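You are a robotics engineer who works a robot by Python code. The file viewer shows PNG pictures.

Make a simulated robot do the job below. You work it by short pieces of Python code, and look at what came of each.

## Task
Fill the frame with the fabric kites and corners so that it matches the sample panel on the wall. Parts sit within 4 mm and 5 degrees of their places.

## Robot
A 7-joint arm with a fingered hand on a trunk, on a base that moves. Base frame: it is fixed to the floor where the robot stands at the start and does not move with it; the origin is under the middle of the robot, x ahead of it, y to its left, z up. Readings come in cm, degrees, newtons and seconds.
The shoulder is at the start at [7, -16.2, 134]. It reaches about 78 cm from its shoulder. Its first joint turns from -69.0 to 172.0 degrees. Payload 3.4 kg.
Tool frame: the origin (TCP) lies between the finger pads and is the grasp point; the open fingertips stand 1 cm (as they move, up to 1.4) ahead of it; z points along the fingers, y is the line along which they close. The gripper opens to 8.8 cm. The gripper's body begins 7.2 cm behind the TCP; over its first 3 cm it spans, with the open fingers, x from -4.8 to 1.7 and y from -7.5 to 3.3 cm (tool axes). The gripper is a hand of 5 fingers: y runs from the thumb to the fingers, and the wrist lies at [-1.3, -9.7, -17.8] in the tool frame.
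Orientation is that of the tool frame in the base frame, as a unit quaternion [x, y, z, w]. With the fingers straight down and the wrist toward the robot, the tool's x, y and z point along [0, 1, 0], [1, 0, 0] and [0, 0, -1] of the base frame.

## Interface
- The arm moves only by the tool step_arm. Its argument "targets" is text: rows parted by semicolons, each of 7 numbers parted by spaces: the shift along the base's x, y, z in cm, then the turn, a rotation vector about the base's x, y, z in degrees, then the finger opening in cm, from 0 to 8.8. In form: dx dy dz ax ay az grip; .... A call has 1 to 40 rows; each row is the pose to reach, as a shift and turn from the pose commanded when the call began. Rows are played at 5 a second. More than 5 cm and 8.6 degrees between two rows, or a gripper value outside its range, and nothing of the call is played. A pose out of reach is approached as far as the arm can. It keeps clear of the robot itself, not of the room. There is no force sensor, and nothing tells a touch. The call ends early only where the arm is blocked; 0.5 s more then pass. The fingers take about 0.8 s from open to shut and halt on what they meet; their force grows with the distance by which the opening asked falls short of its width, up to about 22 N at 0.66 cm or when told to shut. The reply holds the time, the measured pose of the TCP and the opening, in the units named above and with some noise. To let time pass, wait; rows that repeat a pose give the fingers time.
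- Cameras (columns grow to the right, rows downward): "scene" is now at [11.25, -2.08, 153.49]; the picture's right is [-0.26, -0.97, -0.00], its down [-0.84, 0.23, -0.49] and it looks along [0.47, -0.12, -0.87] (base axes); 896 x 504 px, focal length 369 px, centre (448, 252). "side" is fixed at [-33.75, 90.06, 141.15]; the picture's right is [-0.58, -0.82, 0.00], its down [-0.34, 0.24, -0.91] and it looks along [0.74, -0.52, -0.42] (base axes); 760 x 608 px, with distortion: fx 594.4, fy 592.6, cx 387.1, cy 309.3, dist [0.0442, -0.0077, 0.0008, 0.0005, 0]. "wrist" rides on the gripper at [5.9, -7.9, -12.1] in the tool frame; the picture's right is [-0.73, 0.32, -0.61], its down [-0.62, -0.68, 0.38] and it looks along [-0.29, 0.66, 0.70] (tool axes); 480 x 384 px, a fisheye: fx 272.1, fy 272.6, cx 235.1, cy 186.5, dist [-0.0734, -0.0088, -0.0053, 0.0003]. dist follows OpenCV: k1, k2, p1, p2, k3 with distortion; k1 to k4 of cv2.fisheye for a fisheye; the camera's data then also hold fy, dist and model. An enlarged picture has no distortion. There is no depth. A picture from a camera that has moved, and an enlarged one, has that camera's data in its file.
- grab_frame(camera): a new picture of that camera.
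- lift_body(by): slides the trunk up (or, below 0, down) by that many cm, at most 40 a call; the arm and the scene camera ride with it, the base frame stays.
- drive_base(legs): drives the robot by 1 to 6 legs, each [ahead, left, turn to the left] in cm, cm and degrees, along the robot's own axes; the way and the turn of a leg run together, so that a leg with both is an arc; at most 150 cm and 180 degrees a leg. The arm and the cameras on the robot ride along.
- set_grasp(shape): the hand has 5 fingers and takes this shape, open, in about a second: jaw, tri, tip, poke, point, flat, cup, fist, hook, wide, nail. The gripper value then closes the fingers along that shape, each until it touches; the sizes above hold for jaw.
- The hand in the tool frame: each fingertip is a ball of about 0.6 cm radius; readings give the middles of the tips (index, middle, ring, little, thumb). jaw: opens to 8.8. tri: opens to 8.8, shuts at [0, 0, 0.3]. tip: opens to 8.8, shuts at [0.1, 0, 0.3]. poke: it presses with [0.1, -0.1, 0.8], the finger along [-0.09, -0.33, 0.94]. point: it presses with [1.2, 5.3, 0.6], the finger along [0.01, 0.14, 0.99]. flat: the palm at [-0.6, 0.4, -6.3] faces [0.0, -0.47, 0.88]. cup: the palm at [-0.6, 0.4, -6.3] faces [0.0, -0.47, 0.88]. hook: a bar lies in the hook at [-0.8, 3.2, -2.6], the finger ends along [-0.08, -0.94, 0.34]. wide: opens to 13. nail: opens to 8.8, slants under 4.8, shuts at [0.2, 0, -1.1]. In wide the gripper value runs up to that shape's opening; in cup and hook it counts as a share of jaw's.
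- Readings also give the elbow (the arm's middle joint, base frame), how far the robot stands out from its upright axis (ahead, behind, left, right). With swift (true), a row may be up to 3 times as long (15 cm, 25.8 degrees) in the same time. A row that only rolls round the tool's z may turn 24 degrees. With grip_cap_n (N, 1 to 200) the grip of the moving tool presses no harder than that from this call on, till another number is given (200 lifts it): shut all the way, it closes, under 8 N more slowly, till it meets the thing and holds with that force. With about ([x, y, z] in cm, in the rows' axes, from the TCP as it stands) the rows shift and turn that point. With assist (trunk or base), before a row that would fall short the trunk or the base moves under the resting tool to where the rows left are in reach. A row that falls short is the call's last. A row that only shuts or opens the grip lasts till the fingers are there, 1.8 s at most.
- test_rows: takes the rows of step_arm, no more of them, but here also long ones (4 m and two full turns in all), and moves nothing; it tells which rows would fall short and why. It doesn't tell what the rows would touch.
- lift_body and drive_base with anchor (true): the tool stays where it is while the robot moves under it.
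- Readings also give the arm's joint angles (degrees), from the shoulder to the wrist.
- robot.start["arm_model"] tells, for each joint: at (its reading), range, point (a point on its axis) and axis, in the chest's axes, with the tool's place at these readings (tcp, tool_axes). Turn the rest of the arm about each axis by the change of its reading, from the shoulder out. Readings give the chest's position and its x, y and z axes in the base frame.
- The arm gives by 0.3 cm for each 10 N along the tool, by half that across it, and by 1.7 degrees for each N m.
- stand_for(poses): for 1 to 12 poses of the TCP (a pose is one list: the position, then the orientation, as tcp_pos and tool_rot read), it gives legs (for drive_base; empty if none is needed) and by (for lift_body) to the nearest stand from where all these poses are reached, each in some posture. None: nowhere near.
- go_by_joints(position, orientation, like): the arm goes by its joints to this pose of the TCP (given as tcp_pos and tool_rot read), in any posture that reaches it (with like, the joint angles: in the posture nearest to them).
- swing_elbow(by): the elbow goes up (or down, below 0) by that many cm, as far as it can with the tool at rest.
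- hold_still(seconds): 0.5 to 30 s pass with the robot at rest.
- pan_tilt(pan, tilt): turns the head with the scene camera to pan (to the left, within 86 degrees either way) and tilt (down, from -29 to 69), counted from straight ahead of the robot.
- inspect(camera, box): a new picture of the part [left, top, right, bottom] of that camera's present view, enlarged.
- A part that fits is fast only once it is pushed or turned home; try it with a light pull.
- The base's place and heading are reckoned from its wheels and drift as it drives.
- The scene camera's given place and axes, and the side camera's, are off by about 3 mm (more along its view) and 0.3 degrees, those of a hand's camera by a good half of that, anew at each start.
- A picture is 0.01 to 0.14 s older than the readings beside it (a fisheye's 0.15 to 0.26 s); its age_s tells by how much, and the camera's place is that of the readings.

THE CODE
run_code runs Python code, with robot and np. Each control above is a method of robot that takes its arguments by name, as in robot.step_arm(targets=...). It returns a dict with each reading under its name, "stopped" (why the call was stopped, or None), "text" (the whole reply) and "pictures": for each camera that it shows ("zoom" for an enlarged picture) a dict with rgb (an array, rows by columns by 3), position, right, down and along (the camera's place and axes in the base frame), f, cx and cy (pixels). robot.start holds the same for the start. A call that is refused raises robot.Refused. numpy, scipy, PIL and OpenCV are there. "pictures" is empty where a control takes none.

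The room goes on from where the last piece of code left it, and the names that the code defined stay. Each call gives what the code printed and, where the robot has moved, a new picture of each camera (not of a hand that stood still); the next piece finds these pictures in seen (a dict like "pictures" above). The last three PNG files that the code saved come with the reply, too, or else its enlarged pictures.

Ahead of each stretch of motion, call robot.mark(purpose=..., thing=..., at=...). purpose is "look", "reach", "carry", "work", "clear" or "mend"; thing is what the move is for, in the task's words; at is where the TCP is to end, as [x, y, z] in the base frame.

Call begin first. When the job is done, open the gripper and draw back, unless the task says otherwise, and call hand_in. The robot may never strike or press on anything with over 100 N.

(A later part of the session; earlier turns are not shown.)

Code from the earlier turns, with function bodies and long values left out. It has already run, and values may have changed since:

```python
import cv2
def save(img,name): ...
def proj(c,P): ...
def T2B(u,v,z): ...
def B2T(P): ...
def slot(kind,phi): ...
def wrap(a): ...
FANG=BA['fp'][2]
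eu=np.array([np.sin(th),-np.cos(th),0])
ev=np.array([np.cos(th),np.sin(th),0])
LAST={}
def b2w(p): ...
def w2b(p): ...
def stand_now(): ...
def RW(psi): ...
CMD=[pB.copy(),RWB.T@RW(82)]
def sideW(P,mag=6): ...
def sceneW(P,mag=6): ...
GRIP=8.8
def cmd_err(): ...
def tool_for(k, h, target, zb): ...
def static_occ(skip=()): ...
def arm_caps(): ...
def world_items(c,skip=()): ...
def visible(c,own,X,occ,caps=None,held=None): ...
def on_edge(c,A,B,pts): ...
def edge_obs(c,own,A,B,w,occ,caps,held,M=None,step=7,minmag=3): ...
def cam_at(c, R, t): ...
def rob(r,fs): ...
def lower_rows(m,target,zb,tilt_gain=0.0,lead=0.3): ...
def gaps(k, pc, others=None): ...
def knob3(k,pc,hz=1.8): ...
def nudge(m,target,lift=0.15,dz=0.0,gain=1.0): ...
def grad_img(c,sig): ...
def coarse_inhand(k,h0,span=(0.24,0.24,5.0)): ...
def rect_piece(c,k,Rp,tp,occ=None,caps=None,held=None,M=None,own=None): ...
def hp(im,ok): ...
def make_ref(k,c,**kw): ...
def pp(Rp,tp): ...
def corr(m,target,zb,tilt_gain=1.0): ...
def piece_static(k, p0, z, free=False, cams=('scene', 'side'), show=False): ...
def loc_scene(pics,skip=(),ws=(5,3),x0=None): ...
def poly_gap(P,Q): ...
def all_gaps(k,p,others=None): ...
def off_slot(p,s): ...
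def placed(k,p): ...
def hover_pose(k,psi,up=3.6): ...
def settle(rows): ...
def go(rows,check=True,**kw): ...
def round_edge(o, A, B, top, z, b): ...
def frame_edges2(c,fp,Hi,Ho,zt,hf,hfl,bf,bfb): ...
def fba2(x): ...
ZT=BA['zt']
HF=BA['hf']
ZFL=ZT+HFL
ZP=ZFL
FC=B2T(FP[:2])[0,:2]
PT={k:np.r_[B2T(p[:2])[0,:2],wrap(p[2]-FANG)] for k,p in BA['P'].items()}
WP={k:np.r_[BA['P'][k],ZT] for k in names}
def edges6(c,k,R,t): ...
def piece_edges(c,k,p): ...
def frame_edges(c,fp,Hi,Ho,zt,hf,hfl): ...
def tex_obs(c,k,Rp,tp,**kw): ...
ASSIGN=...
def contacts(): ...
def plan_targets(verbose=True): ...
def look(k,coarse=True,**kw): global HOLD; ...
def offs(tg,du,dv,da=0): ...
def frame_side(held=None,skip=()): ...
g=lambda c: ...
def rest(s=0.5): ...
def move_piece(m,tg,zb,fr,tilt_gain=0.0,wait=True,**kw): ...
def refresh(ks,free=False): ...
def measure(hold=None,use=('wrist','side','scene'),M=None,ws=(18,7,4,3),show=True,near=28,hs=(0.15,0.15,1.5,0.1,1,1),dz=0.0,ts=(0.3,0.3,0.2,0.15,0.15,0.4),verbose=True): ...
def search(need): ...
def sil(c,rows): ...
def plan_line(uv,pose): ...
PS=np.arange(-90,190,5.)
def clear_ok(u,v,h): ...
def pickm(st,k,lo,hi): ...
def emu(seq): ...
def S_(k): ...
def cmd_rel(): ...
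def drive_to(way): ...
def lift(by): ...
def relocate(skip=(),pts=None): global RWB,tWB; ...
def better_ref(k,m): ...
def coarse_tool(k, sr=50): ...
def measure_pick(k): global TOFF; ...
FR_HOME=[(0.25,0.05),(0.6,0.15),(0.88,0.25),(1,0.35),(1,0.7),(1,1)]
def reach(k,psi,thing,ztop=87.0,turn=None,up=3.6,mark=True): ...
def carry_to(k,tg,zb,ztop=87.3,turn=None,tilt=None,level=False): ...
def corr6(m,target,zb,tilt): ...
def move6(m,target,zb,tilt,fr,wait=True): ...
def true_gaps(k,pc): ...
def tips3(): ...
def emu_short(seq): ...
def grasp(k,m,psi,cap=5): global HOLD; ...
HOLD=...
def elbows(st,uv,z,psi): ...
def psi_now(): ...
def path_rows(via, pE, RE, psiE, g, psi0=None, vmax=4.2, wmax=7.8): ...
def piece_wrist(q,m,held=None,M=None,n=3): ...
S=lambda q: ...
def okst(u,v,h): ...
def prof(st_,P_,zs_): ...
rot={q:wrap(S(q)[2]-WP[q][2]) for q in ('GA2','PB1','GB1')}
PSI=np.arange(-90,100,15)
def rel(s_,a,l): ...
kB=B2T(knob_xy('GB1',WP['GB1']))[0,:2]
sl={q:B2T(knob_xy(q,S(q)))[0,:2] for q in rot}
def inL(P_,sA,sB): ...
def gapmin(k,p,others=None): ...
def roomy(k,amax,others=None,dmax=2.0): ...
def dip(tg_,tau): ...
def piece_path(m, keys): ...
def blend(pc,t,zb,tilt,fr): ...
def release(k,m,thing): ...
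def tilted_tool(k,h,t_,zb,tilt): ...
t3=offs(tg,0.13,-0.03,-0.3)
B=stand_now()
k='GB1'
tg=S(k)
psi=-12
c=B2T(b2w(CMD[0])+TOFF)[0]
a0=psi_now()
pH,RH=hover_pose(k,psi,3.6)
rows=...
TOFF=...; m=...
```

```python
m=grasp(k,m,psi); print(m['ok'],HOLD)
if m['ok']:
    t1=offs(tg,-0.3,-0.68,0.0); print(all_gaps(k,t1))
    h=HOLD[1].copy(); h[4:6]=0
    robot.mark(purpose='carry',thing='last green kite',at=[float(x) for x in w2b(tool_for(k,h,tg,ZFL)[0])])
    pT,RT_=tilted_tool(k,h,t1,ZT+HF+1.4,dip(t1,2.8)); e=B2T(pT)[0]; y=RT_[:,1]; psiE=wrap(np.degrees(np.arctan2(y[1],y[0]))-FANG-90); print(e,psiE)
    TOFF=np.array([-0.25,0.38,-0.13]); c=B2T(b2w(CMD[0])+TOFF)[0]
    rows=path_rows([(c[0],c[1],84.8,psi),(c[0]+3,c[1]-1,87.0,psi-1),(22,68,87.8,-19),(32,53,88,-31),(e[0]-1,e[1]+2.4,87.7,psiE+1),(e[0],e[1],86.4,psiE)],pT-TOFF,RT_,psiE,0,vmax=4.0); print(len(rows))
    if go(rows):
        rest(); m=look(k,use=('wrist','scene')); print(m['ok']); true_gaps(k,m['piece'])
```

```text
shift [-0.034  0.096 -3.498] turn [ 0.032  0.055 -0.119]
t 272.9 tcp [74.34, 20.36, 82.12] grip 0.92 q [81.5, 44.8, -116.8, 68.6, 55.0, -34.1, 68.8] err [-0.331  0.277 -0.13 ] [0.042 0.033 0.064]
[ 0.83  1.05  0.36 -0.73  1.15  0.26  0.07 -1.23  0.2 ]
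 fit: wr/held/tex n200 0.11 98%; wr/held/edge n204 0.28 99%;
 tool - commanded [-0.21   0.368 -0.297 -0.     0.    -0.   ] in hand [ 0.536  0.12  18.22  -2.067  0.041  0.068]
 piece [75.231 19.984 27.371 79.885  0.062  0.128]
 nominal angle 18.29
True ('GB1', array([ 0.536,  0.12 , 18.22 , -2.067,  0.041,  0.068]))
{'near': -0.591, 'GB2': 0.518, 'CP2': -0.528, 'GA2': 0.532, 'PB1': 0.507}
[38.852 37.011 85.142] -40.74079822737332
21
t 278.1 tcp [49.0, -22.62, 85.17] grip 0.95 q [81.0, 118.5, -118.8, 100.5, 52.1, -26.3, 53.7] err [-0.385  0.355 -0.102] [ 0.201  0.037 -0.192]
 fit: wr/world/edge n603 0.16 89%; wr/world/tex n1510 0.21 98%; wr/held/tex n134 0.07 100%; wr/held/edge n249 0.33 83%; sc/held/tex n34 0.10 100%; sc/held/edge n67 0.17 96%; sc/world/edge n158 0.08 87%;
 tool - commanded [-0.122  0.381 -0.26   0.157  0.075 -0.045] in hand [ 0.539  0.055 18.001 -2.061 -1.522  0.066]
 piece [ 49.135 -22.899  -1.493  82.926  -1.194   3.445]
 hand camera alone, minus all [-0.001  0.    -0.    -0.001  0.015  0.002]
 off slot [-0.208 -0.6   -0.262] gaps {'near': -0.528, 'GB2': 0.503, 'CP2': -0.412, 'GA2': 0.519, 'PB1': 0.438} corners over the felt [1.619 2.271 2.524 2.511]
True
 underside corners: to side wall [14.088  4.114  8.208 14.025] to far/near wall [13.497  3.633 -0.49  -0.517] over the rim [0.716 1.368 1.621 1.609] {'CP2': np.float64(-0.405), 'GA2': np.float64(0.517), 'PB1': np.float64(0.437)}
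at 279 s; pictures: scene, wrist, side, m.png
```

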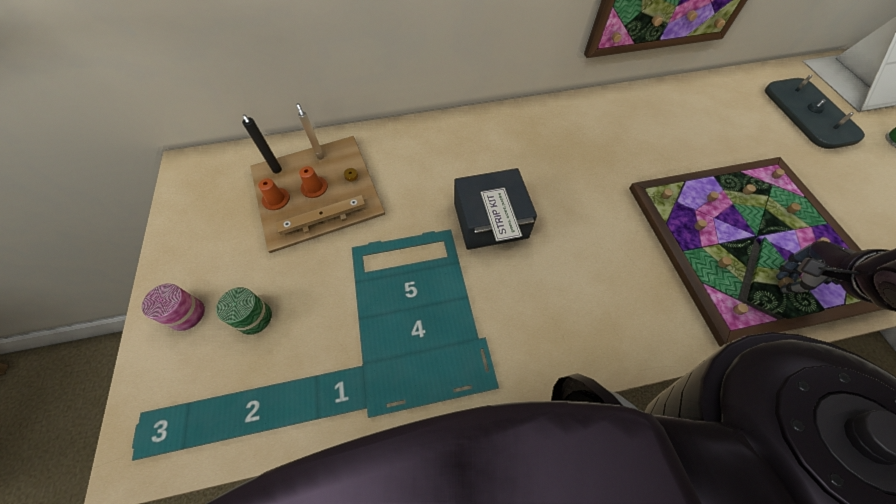

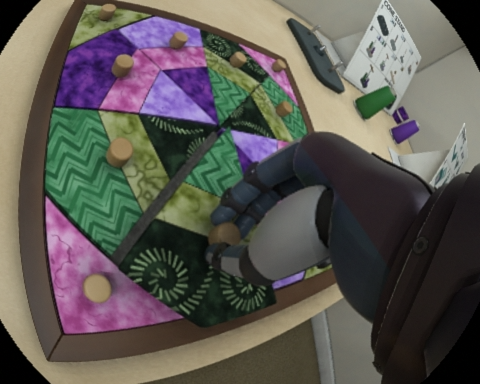

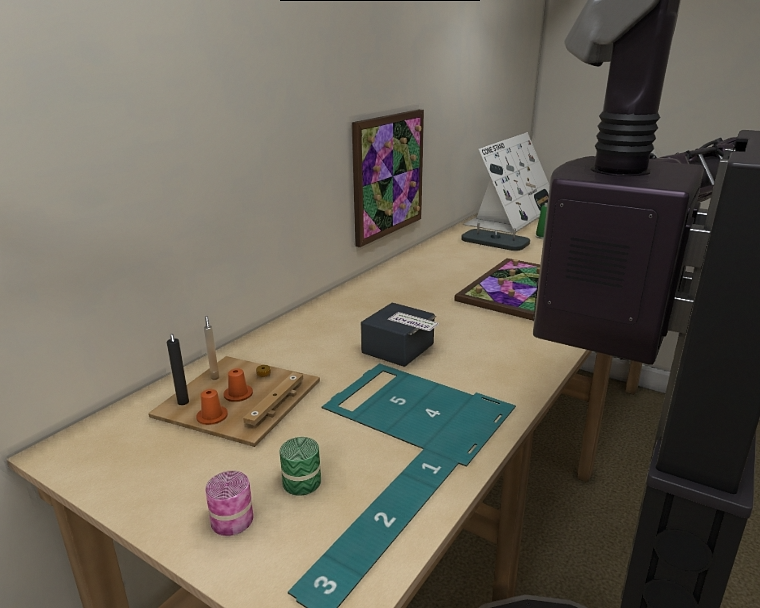

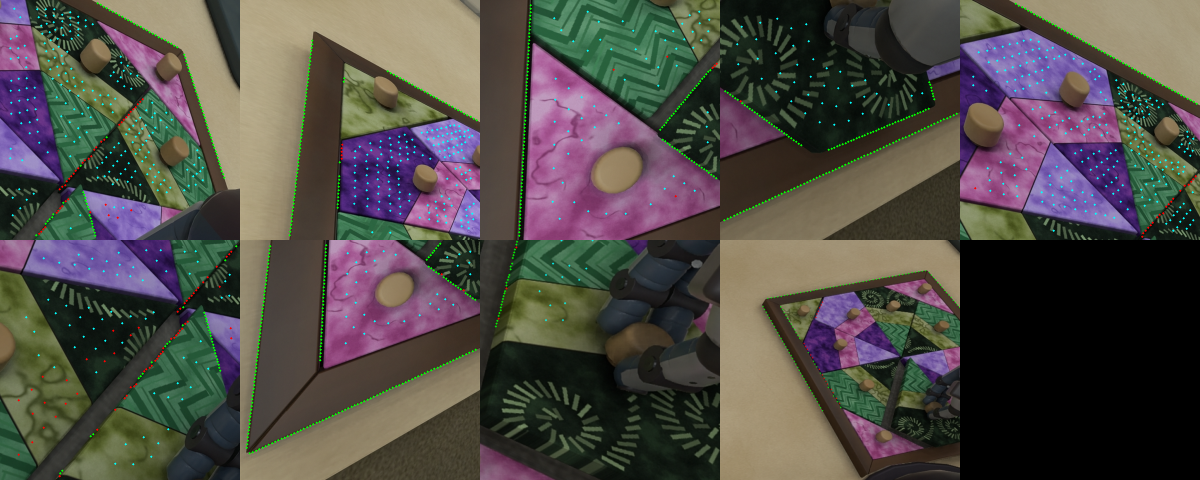

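```python
TOFF=np.array([-0.122,0.381,-0.26])
p=piece_wrist('GA2',m,held=k)
if p is not None: placed('GA2',(p[:3]+np.r_[WP['GA2'][:2],p[2]+wrap(WP['GA2'][2]-p[2])])/2)
t1=offs(tg,-0.28,-0.65,-0.2); print(all_gaps(k,t1))
rows=piece_path(m,blend(m['piece'],t1,ZFL+1.0,dip(t1,4.6),[(0.5,0.06,0.5),(0.9,0.2,0.9),(1,0.42,1),(1,0.66,1),(1,0.88,1),(1,1,1)]))
if go(rows):
    rest(); m=look(k,use=('wrist','scene')); print(m['ok']); true_gaps(k,m['piece'])
```

```text
GA2 stored [-0.015  0.133  0.206] hand camera [-0.01   0.154  0.21 ] n [52, 41, 44] med 0.09
{'near': -0.574, 'GB2': 0.477, 'CP2': -0.496, 'GA2': 0.514, 'PB1': 0.504}
t 280.1 tcp [48.98, -22.68, 84.04] grip 0.95 q [79.7, 116.5, -120.1, 98.2, 55.2, -24.1, 52.7] err [-0.375  0.294 -0.064] [ 0.104  0.147 -0.164]
 fit: wr/world/edge n489 0.13 88%; wr/world/tex n1430 0.22 98%; wr/held/edge n230 0.34 81%; wr/held/tex n126 0.05 100%; sc/world/edge n168 0.10 88%; sc/held/tex n34 0.08 100%; sc/held/edge n71 0.16 87%;
 tool - commanded [-0.157  0.385 -0.159  0.138  0.118 -0.095] in hand [ 0.542  0.056 17.992 -2.062 -1.523  0.066]
 piece [ 49.028 -22.847  -1.452  81.849   0.099   4.64 ]
 hand camera alone, minus all [-0.001  0.001  0.003 -0.002  0.019  0.006]
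 off slot [-0.295 -0.681 -0.221] gaps {'near': -0.606, 'GB2': 0.492, 'CP2': -0.529, 'GA2': 0.523, 'PB1': 0.521} corners over the felt [0.341 1.389 1.57  1.392]
True
 underside corners: to side wall [13.984  4.032  8.132 13.946] to far/near wall [13.409  3.556 -0.566 -0.595] over the rim [-0.562  0.486  0.668  0.49 ] {'CP2': np.float64(-0.512), 'GA2': np.float64(0.52), 'PB1': np.float64(0.517)}
at 281 s; pictures: scene, wrist, side, m.png
```

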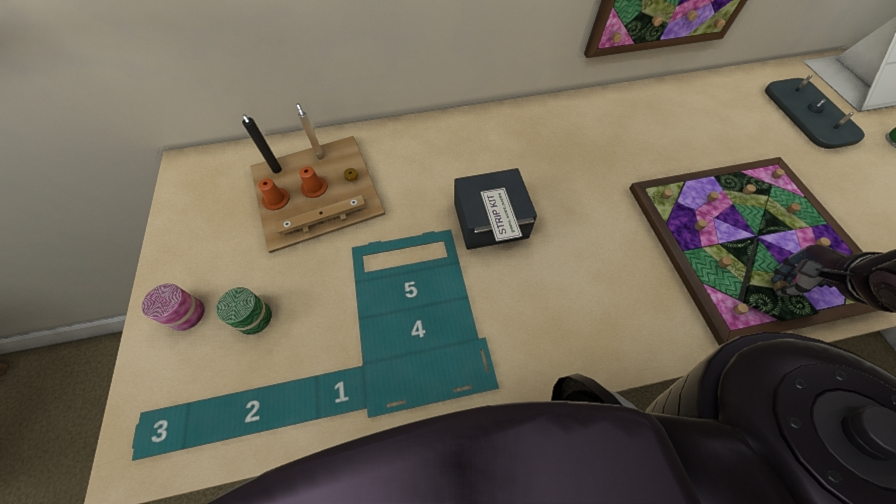

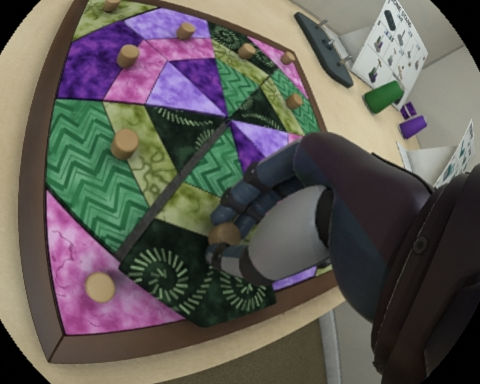

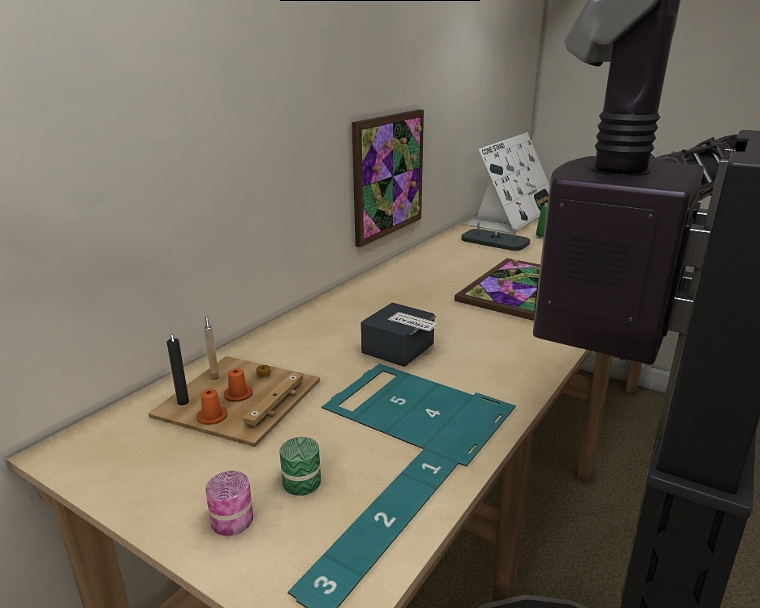

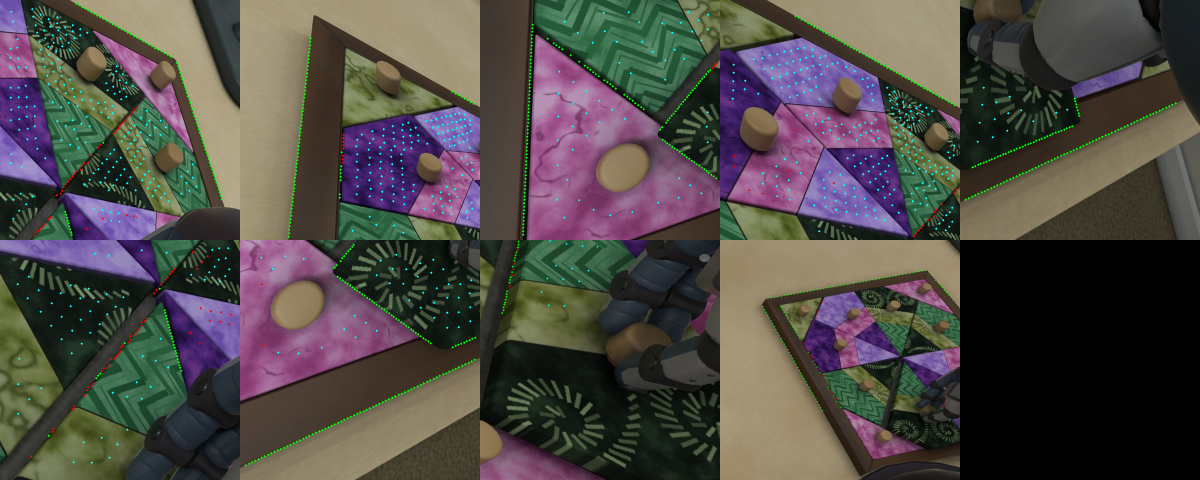

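```python
t2=offs(tg,0.03,0.15,-0.2); print(all_gaps(k,t2))
keys=blend(m['piece'],t2,ZFL+0.3,dip(t2,0.3),[(0.25,0.04,0.02),(0.6,0.12,0.06),(0.88,0.19,0.1),(1,0.24,0.14),(1,0.32,0.24),(1,0.56,0.52),(1,0.85,0.84),(1,1,1)])
rows=piece_path(m,keys)
if go(rows):
    rest(); m=look(k,use=('wrist','scene')); print(m['ok']); true_gaps(k,m['piece'])
```

```text
{'near': 0.226, 'GB2': 0.157, 'GA1': 0.155, 'CP2': 0.288, 'PA2': 0.286, 'PB2': 0.285, 'PA1': 0.478, 'GA2': 0.165, 'PB1': 0.198}
t 282.6 tcp [49.78, -22.47, 83.27] grip 1.05 q [87.7, 117.8, -126.7, 97.2, 46.1, -21.2, 58.3] err [-0.309  0.489  0.001] [ 0.13  -0.032  0.021]
 fit: wr/world/edge n421 0.08 90%; wr/world/tex n1334 0.20 91%; wr/held/tex n112 0.06 98%; wr/held/edge n85 0.28 92%; sc/world/edge n180 0.06 90%; sc/held/tex n34 0.09 100%;
 tool - commanded [-0.139  0.405 -0.248  0.323 -0.07  -0.049] in hand [ 0.494  0.085 17.06  -2.098  0.415  1.585]
 piece [ 49.91  -22.777  -2.284  80.925   2.517   0.902]
 hand camera alone, minus all [-0.002  0.001 -0.006 -0.001  0.015  0.008]
 off slot [-0.041  0.166 -1.053] gaps {'near': 0.19, 'GB2': 0.201, 'GA1': 0.193, 'CP2': 0.217, 'PA2': 0.245, 'PB2': 0.271, 'PA1': 0.517, 'GA2': 0.024, 'PB1': 0.251} corners over the felt [0.013 0.472 0.278 0.007]
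True
 underside corners: to side wall [14.321  4.272  8.304 14.114] to far/near wall [14.231  4.485  0.297  0.19 ] over the rim [-0.89  -0.431 -0.624 -0.896] {'CP2': np.float64(0.219), 'GA2': np.float64(0.029), 'PB1': np.float64(0.255)}
at 283 s; pictures: scene, wrist, side, m.png
```

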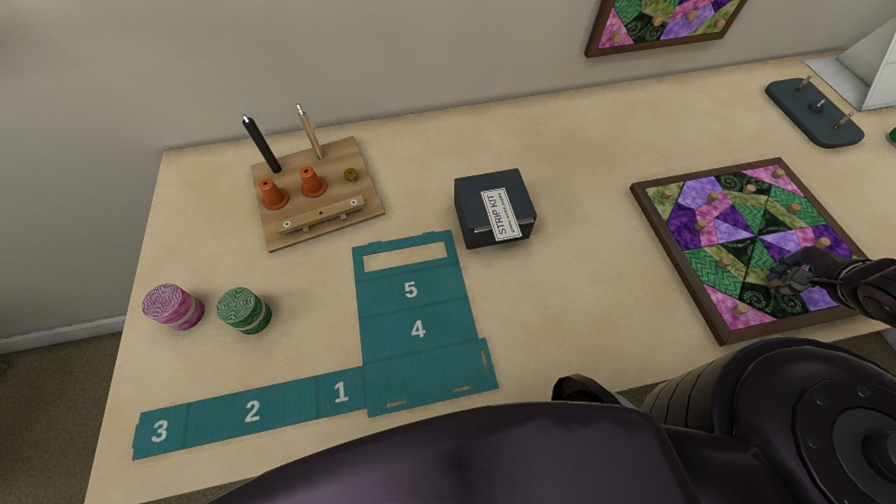

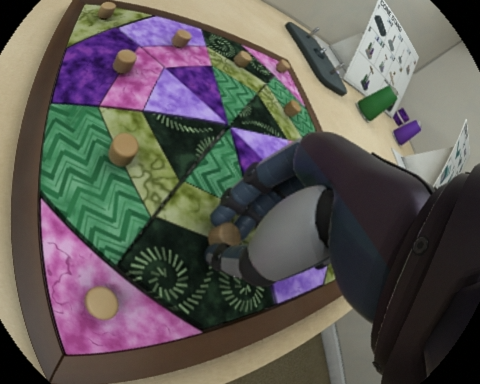

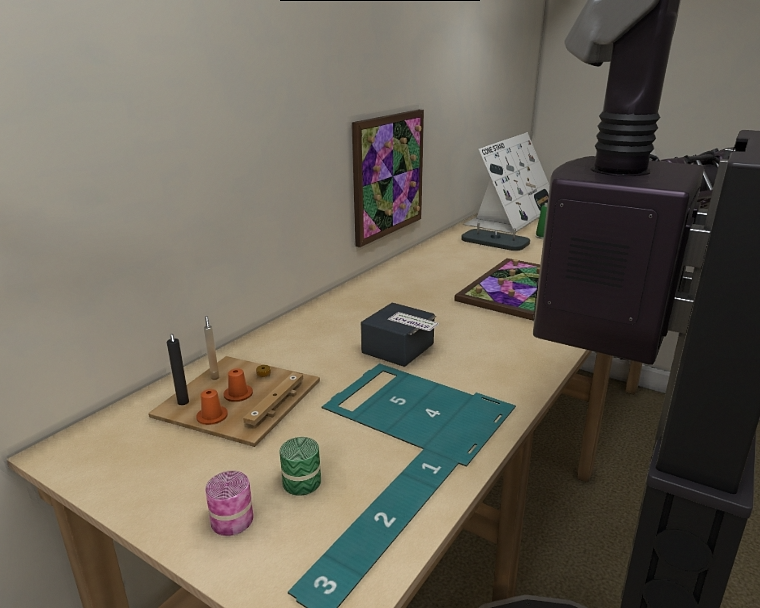

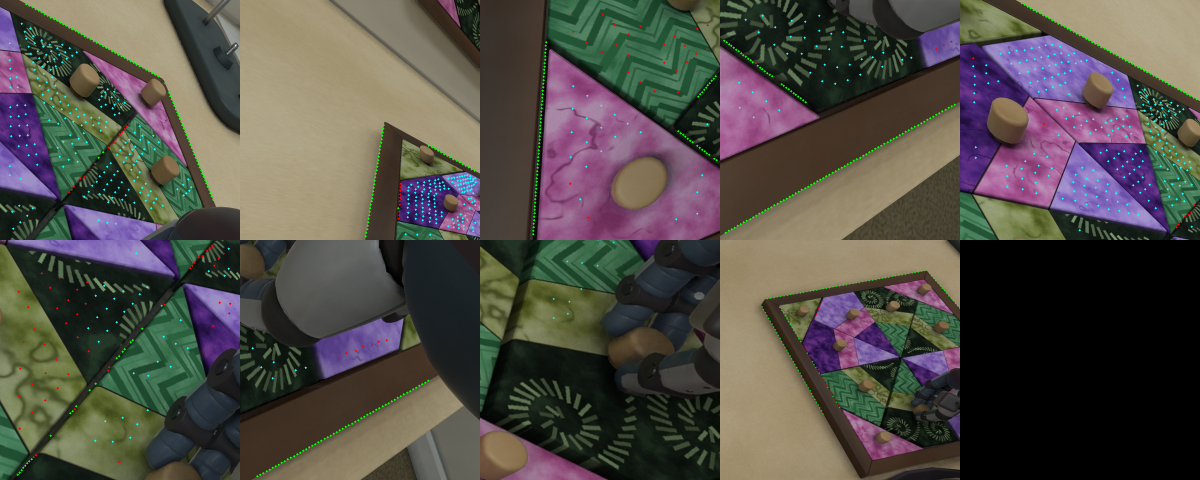

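```python
t3=offs(tg,0.02,0.05,-0.3); print(all_gaps(k,t3))
rows=piece_path(m,blend(m['piece'],t3,ZFL-0.1,m['piece'][4:6]*0.5,[(0.4,0.0,0.3),(0.8,0.1,0.7),(1,0.3,1),(1,0.7,1),(1,1,1)]))
if go(rows):
    rest(); m=look(k,use=('wrist','scene')); print(m['ok']); true_gaps(k,m['piece'])
```

```text
{'near': 0.12, 'GB2': 0.208, 'GA1': 0.261, 'CP2': 0.206, 'PA2': 0.33, 'PB2': 0.356, 'PA1': 0.584, 'GA2': 0.219, 'PB1': 0.216}
t 284.6 tcp [49.58, -22.7, 82.97] grip 0.94 q [89.7, 118.7, -127.9, 97.8, 42.7, -22.2, 58.9] err [-0.406  0.321 -0.017] [ 0.01   0.186 -0.076]
 fit: wr/world/edge n509 0.10 93%; wr/world/tex n1320 0.23 92%; wr/held/tex n148 0.07 99%; wr/held/edge n91 0.39 97%; sc/world/edge n180 0.09 89%; sc/held/tex n32 0.09 100%;
 tool - commanded [-0.192  0.394 -0.14   0.09   0.127 -0.047] in hand [ 0.513  0.065 18.066 -2.073 -0.143  0.811]
 piece [ 49.775 -22.921  -0.557  80.78    0.249   0.09 ]
 hand camera alone, minus all [-0.002  0.002  0.009 -0.002  0.046  0.014]
 off slot [ 0.044 -0.012  0.674] gaps {'near': 0.051, 'GB2': 0.281, 'GA1': 0.263, 'CP2': 0.146, 'PA2': 0.419, 'PB2': 0.444, 'PA1': 0.584, 'GA2': 0.256, 'PB1': 0.101} corners over the felt [0.016 0.06  0.04  0.014]
True
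 underside corners: to side wall [14.199  4.387  8.548 14.328] to far/near wall [14.162  4.116  0.051  0.12 ] over the rim [-0.887 -0.842 -0.862 -0.889] {'CP2': np.float64(0.146), 'GA2': np.float64(0.256), 'PB1': np.float64(0.101)}
at 285 s; pictures: scene, wrist, side, m.png
```

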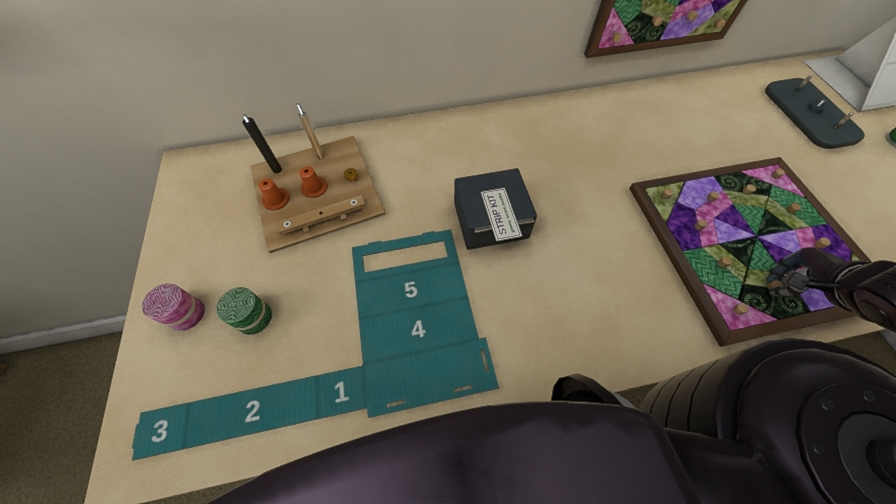

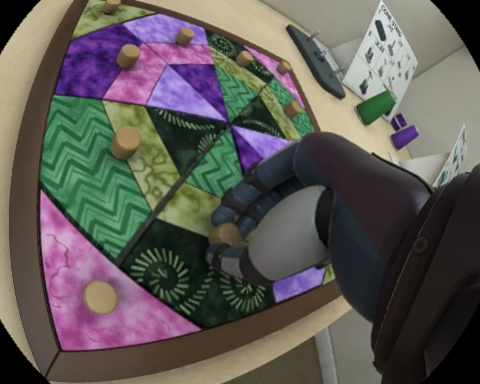

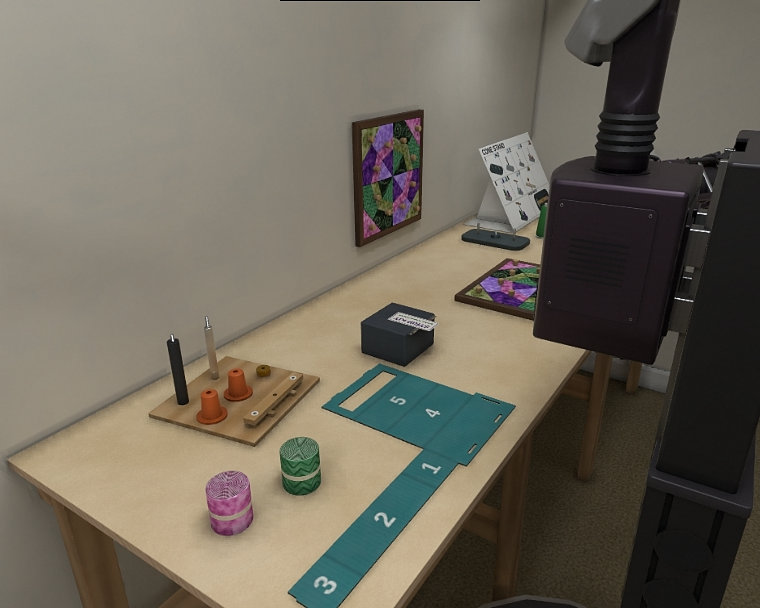

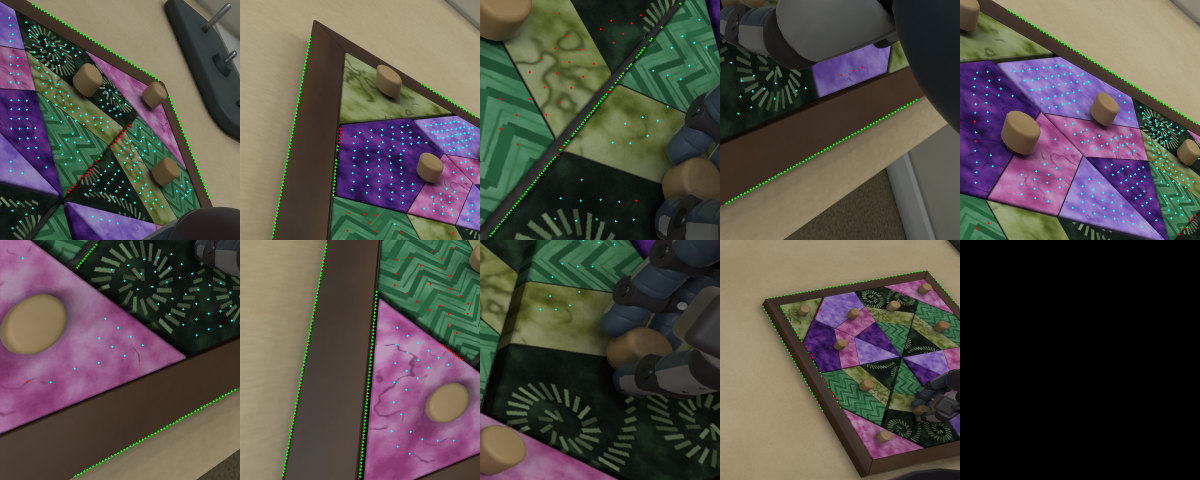

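```python
placed(k,m['piece'])
c=B2T(b2w(CMD[0])+TOFF)[0]; a0=psi_now(); pE=T2B(c[0]+3,c[1]-11,90.5)
robot.mark(purpose='clear',thing='last green kite',at=[float(x) for x in w2b(pE+[0,0,13])])
g0=GRIP; GRIP=2.8
rows=path_rows([(c[0],c[1],85.6,a0),(c[0]+0.7,c[1]-2.6,88.3,a0)],pE-TOFF,RW(a0),a0,2.8); GRIP=g0
rows[:,6]=np.interp(rows[:,2],[2.8,7.0],[2.8,6.5])
rows=np.vstack([[0,0,0,0,0,0,2.8],rows]); print(rows.round(1))
if go(rows): lift(13)
```

```text
[[ 0.   0.   0.   0.   0.   0.   2.8]
 [ 0.   0.   0.6 -0.   0.  -0.   2.8]
 [ 0.  -0.   2.  -0.   0.1 -0.   2.8]
 [-0.6 -0.5  4.2 -0.   0.2 -0.   4.1]
 [-2.6 -2.   5.8 -0.   0.4 -0.   5.5]
 [-4.4 -3.4  6.8 -0.   0.5 -0.   6.3]
 [-6.  -4.6  7.3 -0.   0.7 -0.   6.5]
 [-7.3 -5.6  7.6 -0.   0.7 -0.   6.5]
 [-8.2 -6.3  7.7 -0.   0.8 -0.   6.5]
 [-8.8 -6.8  7.8 -0.1  0.8 -0.   6.5]
 [-9.  -7.   7.8 -0.1  0.9 -0.   6.5]]
t 288.5 tcp [40.63, -29.54, 90.54] grip 6.67 q [40.5, 126.4, -111.5, 99.0, 77.1, 10.9, 40.7] err [-0.324  0.439 -0.22 ] [-0.025 -0.16  -0.166]
290.6 [5.34, 22.0, 131.69] err [-0.394  0.289 -0.29 ] [-0.025 -0.16  -0.166]
at 291 s; pictures: scene, wrist, side
```

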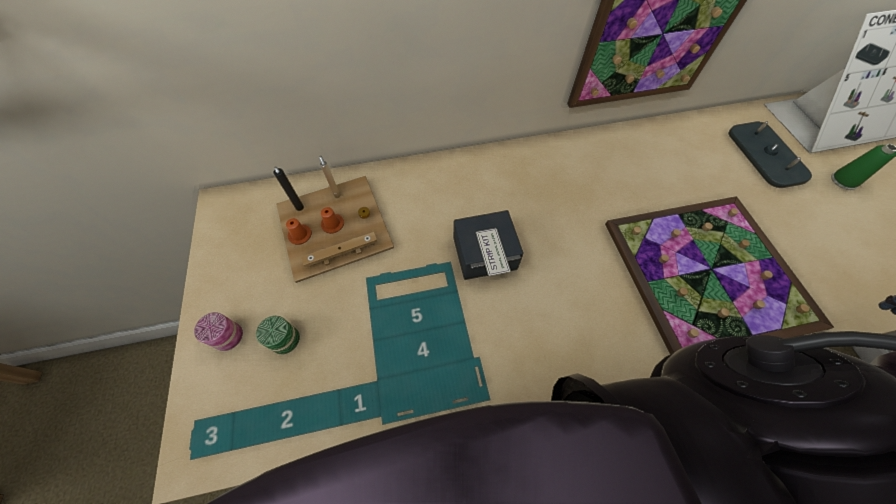

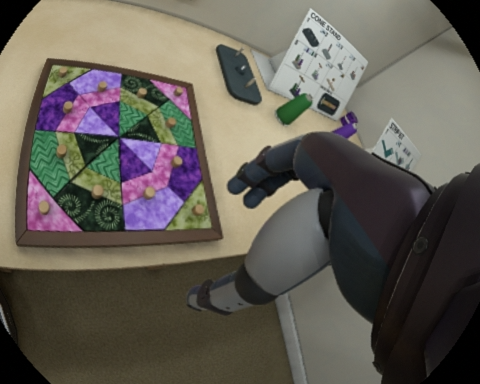

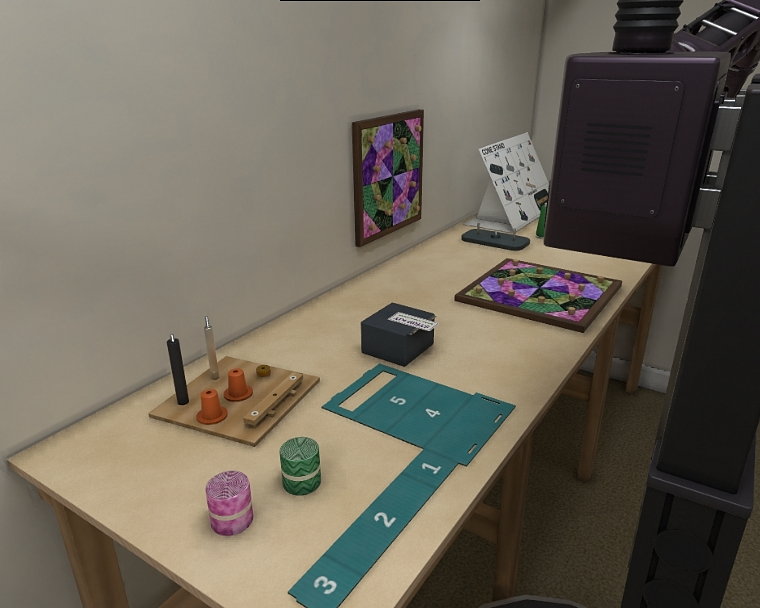

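```python
try: print('frame',frame_side())
except Exception as e: print(e)
for q in ASSIGN:
    import io,contextlib
    with contextlib.redirect_stdout(io.StringIO()):
        a=piece_static(q,WP[q],ZP,cams=('side',)); b=piece_static(q,WP[q],ZP,free=True)
    oa=off_slot(a,S(q)); ob=off_slot(b,S(q))
    print(q,ASSIGN[q],'side',oa.round(2),'| both',ob.round(2),'dist mm %.1f'%(10*np.hypot(*ob[:2])),'height %.2f'%(b[3]-ZP),'tilt',b[4:].round(1))
def straight(c,O,ex,ey,half=17,n=500):
    g=np.linspace(-half,half,n); X=O+g[None,:,None]*ex+(-g)[:,None,None]*ey
    uv=proj(c,X.reshape(-1,3)).reshape(n,n,2).astype(np.float32); return cv2.remap(c['rgb'],uv[...,0],uv[...,1],cv2.INTER_CUBIC)
O=T2B(FC[0],FC[1],81.65); e3=lambda e:np.r_[e[:2],0]
A=straight(sideW(O,3.2),O,e3(eu),e3(ev)); A2=straight(sceneW(O,2.6),O,e3(eu),e3(ev))
Ow=T2B(43.4,92.3,104.9); Bw=straight(sideW(Ow,3.4),Ow,e3(eu),np.array([0,0,1.]))
save(np.hstack([Bw,A2,A]),'cmp.png')
s0=robot.start['pictures']['side']['rgb']; s1=robot.grab_frame(camera='side')['pictures']['side']['rgb']
save(np.hstack([s0,s1]),'before_after.png')
```

```text
frame moved by [-0.     0.     0.022] n 1075 med 0.139 before 0.145
frame [ 59.391 -23.082 -68.708]
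GB2 67.5 side [0.03 0.06 0.04] | both [0.   0.06 0.04] dist mm 0.6 height 0.01 tilt [-0. -0.]
GA1 22.5 side [-0.09 -0.05 -0.53] | both [-0.06 -0.06 -0.56] dist mm 0.8 height -0.01 tilt [-0.1 -0. ]
CP2 225 side [ 0.08 -0.06 -0.02] | both [ 0.07 -0.07 -0.03] dist mm 0.9 height 0.01 tilt [-0.  0.]
GA2 202.5 side [-0.05  0.19  0.07] | both [-0.02  0.19 -0.02] dist mm 1.9 height -0.01 tilt [-0.1  0. ]
GB1 247.5 side [ 0.06 -0.01  0.8 ] | both [-0.12 -0.06  0.79] dist mm 1.3 height 0.08 tilt [ 0. -0.]
PB1 292.5 side [ 0.13  0.06 -0.63] | both [ 0.12  0.05 -0.63] dist mm 1.3 height 0.01 tilt [-0. -0.]
CP1 45 side [-0.03  0.06 -0.04] | both [-0.03  0.04 -0.13] dist mm 0.5 height -0.00 tilt [0.  0.3]
CO2 135 side [-0.08  0.04  0.06] | both [-0.06  0.05  0.01] dist mm 0.7 height -0.00 tilt [-0.1 -0.1]
PA2 337.5 side [ 0.02  0.05 -0.59] | both [ 0.05  0.04 -0.72] dist mm 0.6 height -0.01 tilt [-0.1  0. ]
CO1 315 side [ 0.04 -0.05  0.05] | both [ 0.09 -0.04  0.09] dist mm 1.0 height -0.02 tilt [-0.2 -0. ]
PA1 157.5 side [0.03 0.2  0.72] | both [0.03 0.19 0.68] dist mm 2.0 height 0.00 tilt [0. 0.]
PB2 112.5 side [ 0.12  0.04 -0.02] | both [ 0.14  0.04 -0.03] dist mm 1.4 height -0.01 tilt [ 0. -0.]
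at 291 s; pictures: cmp.png, before_after.png
```

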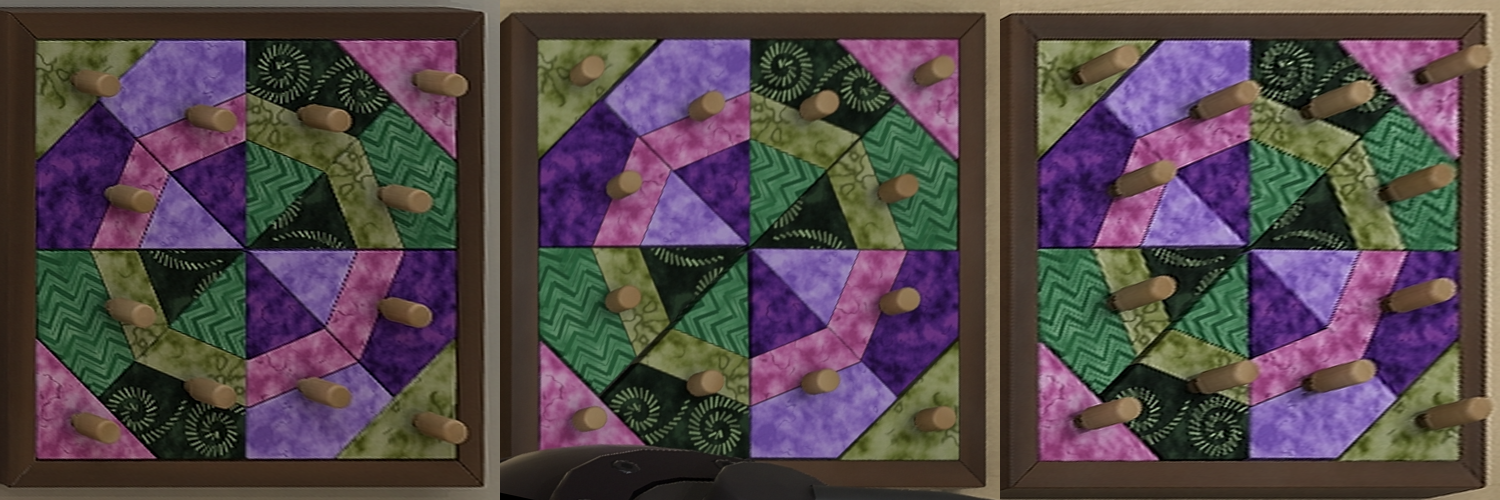

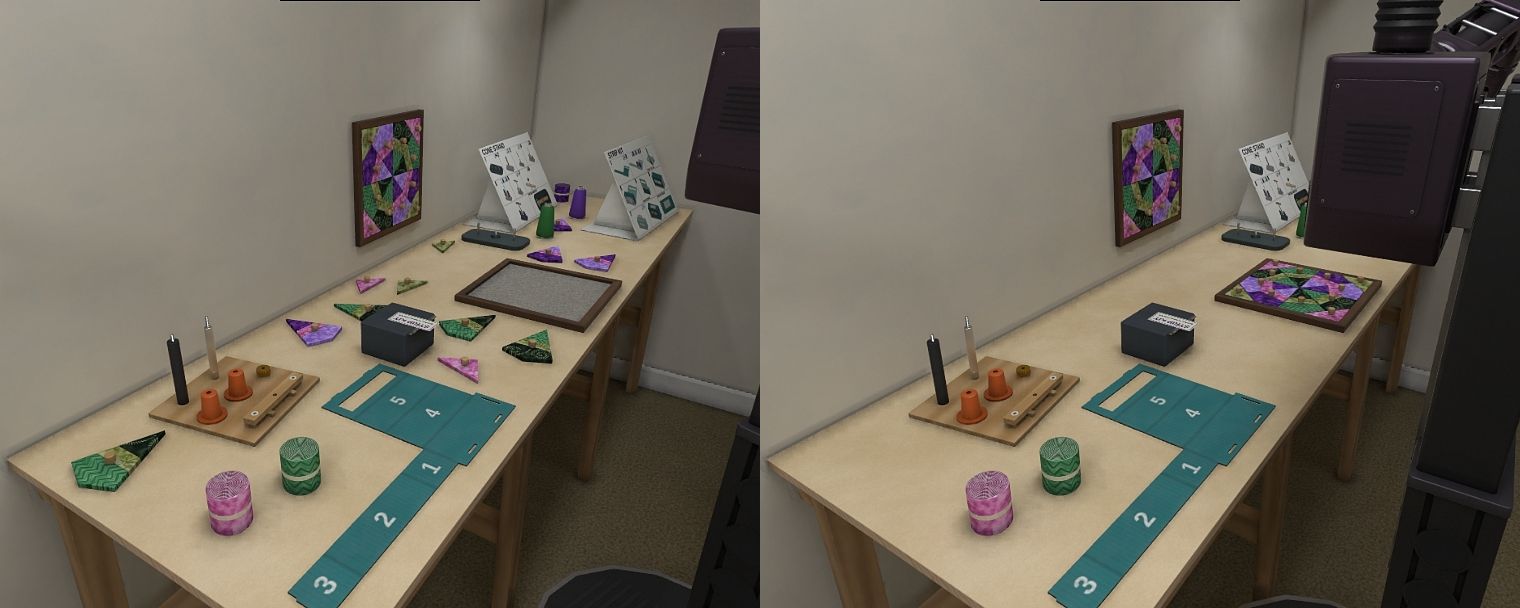

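Request:
hand_in()

```text
Handed in.
```

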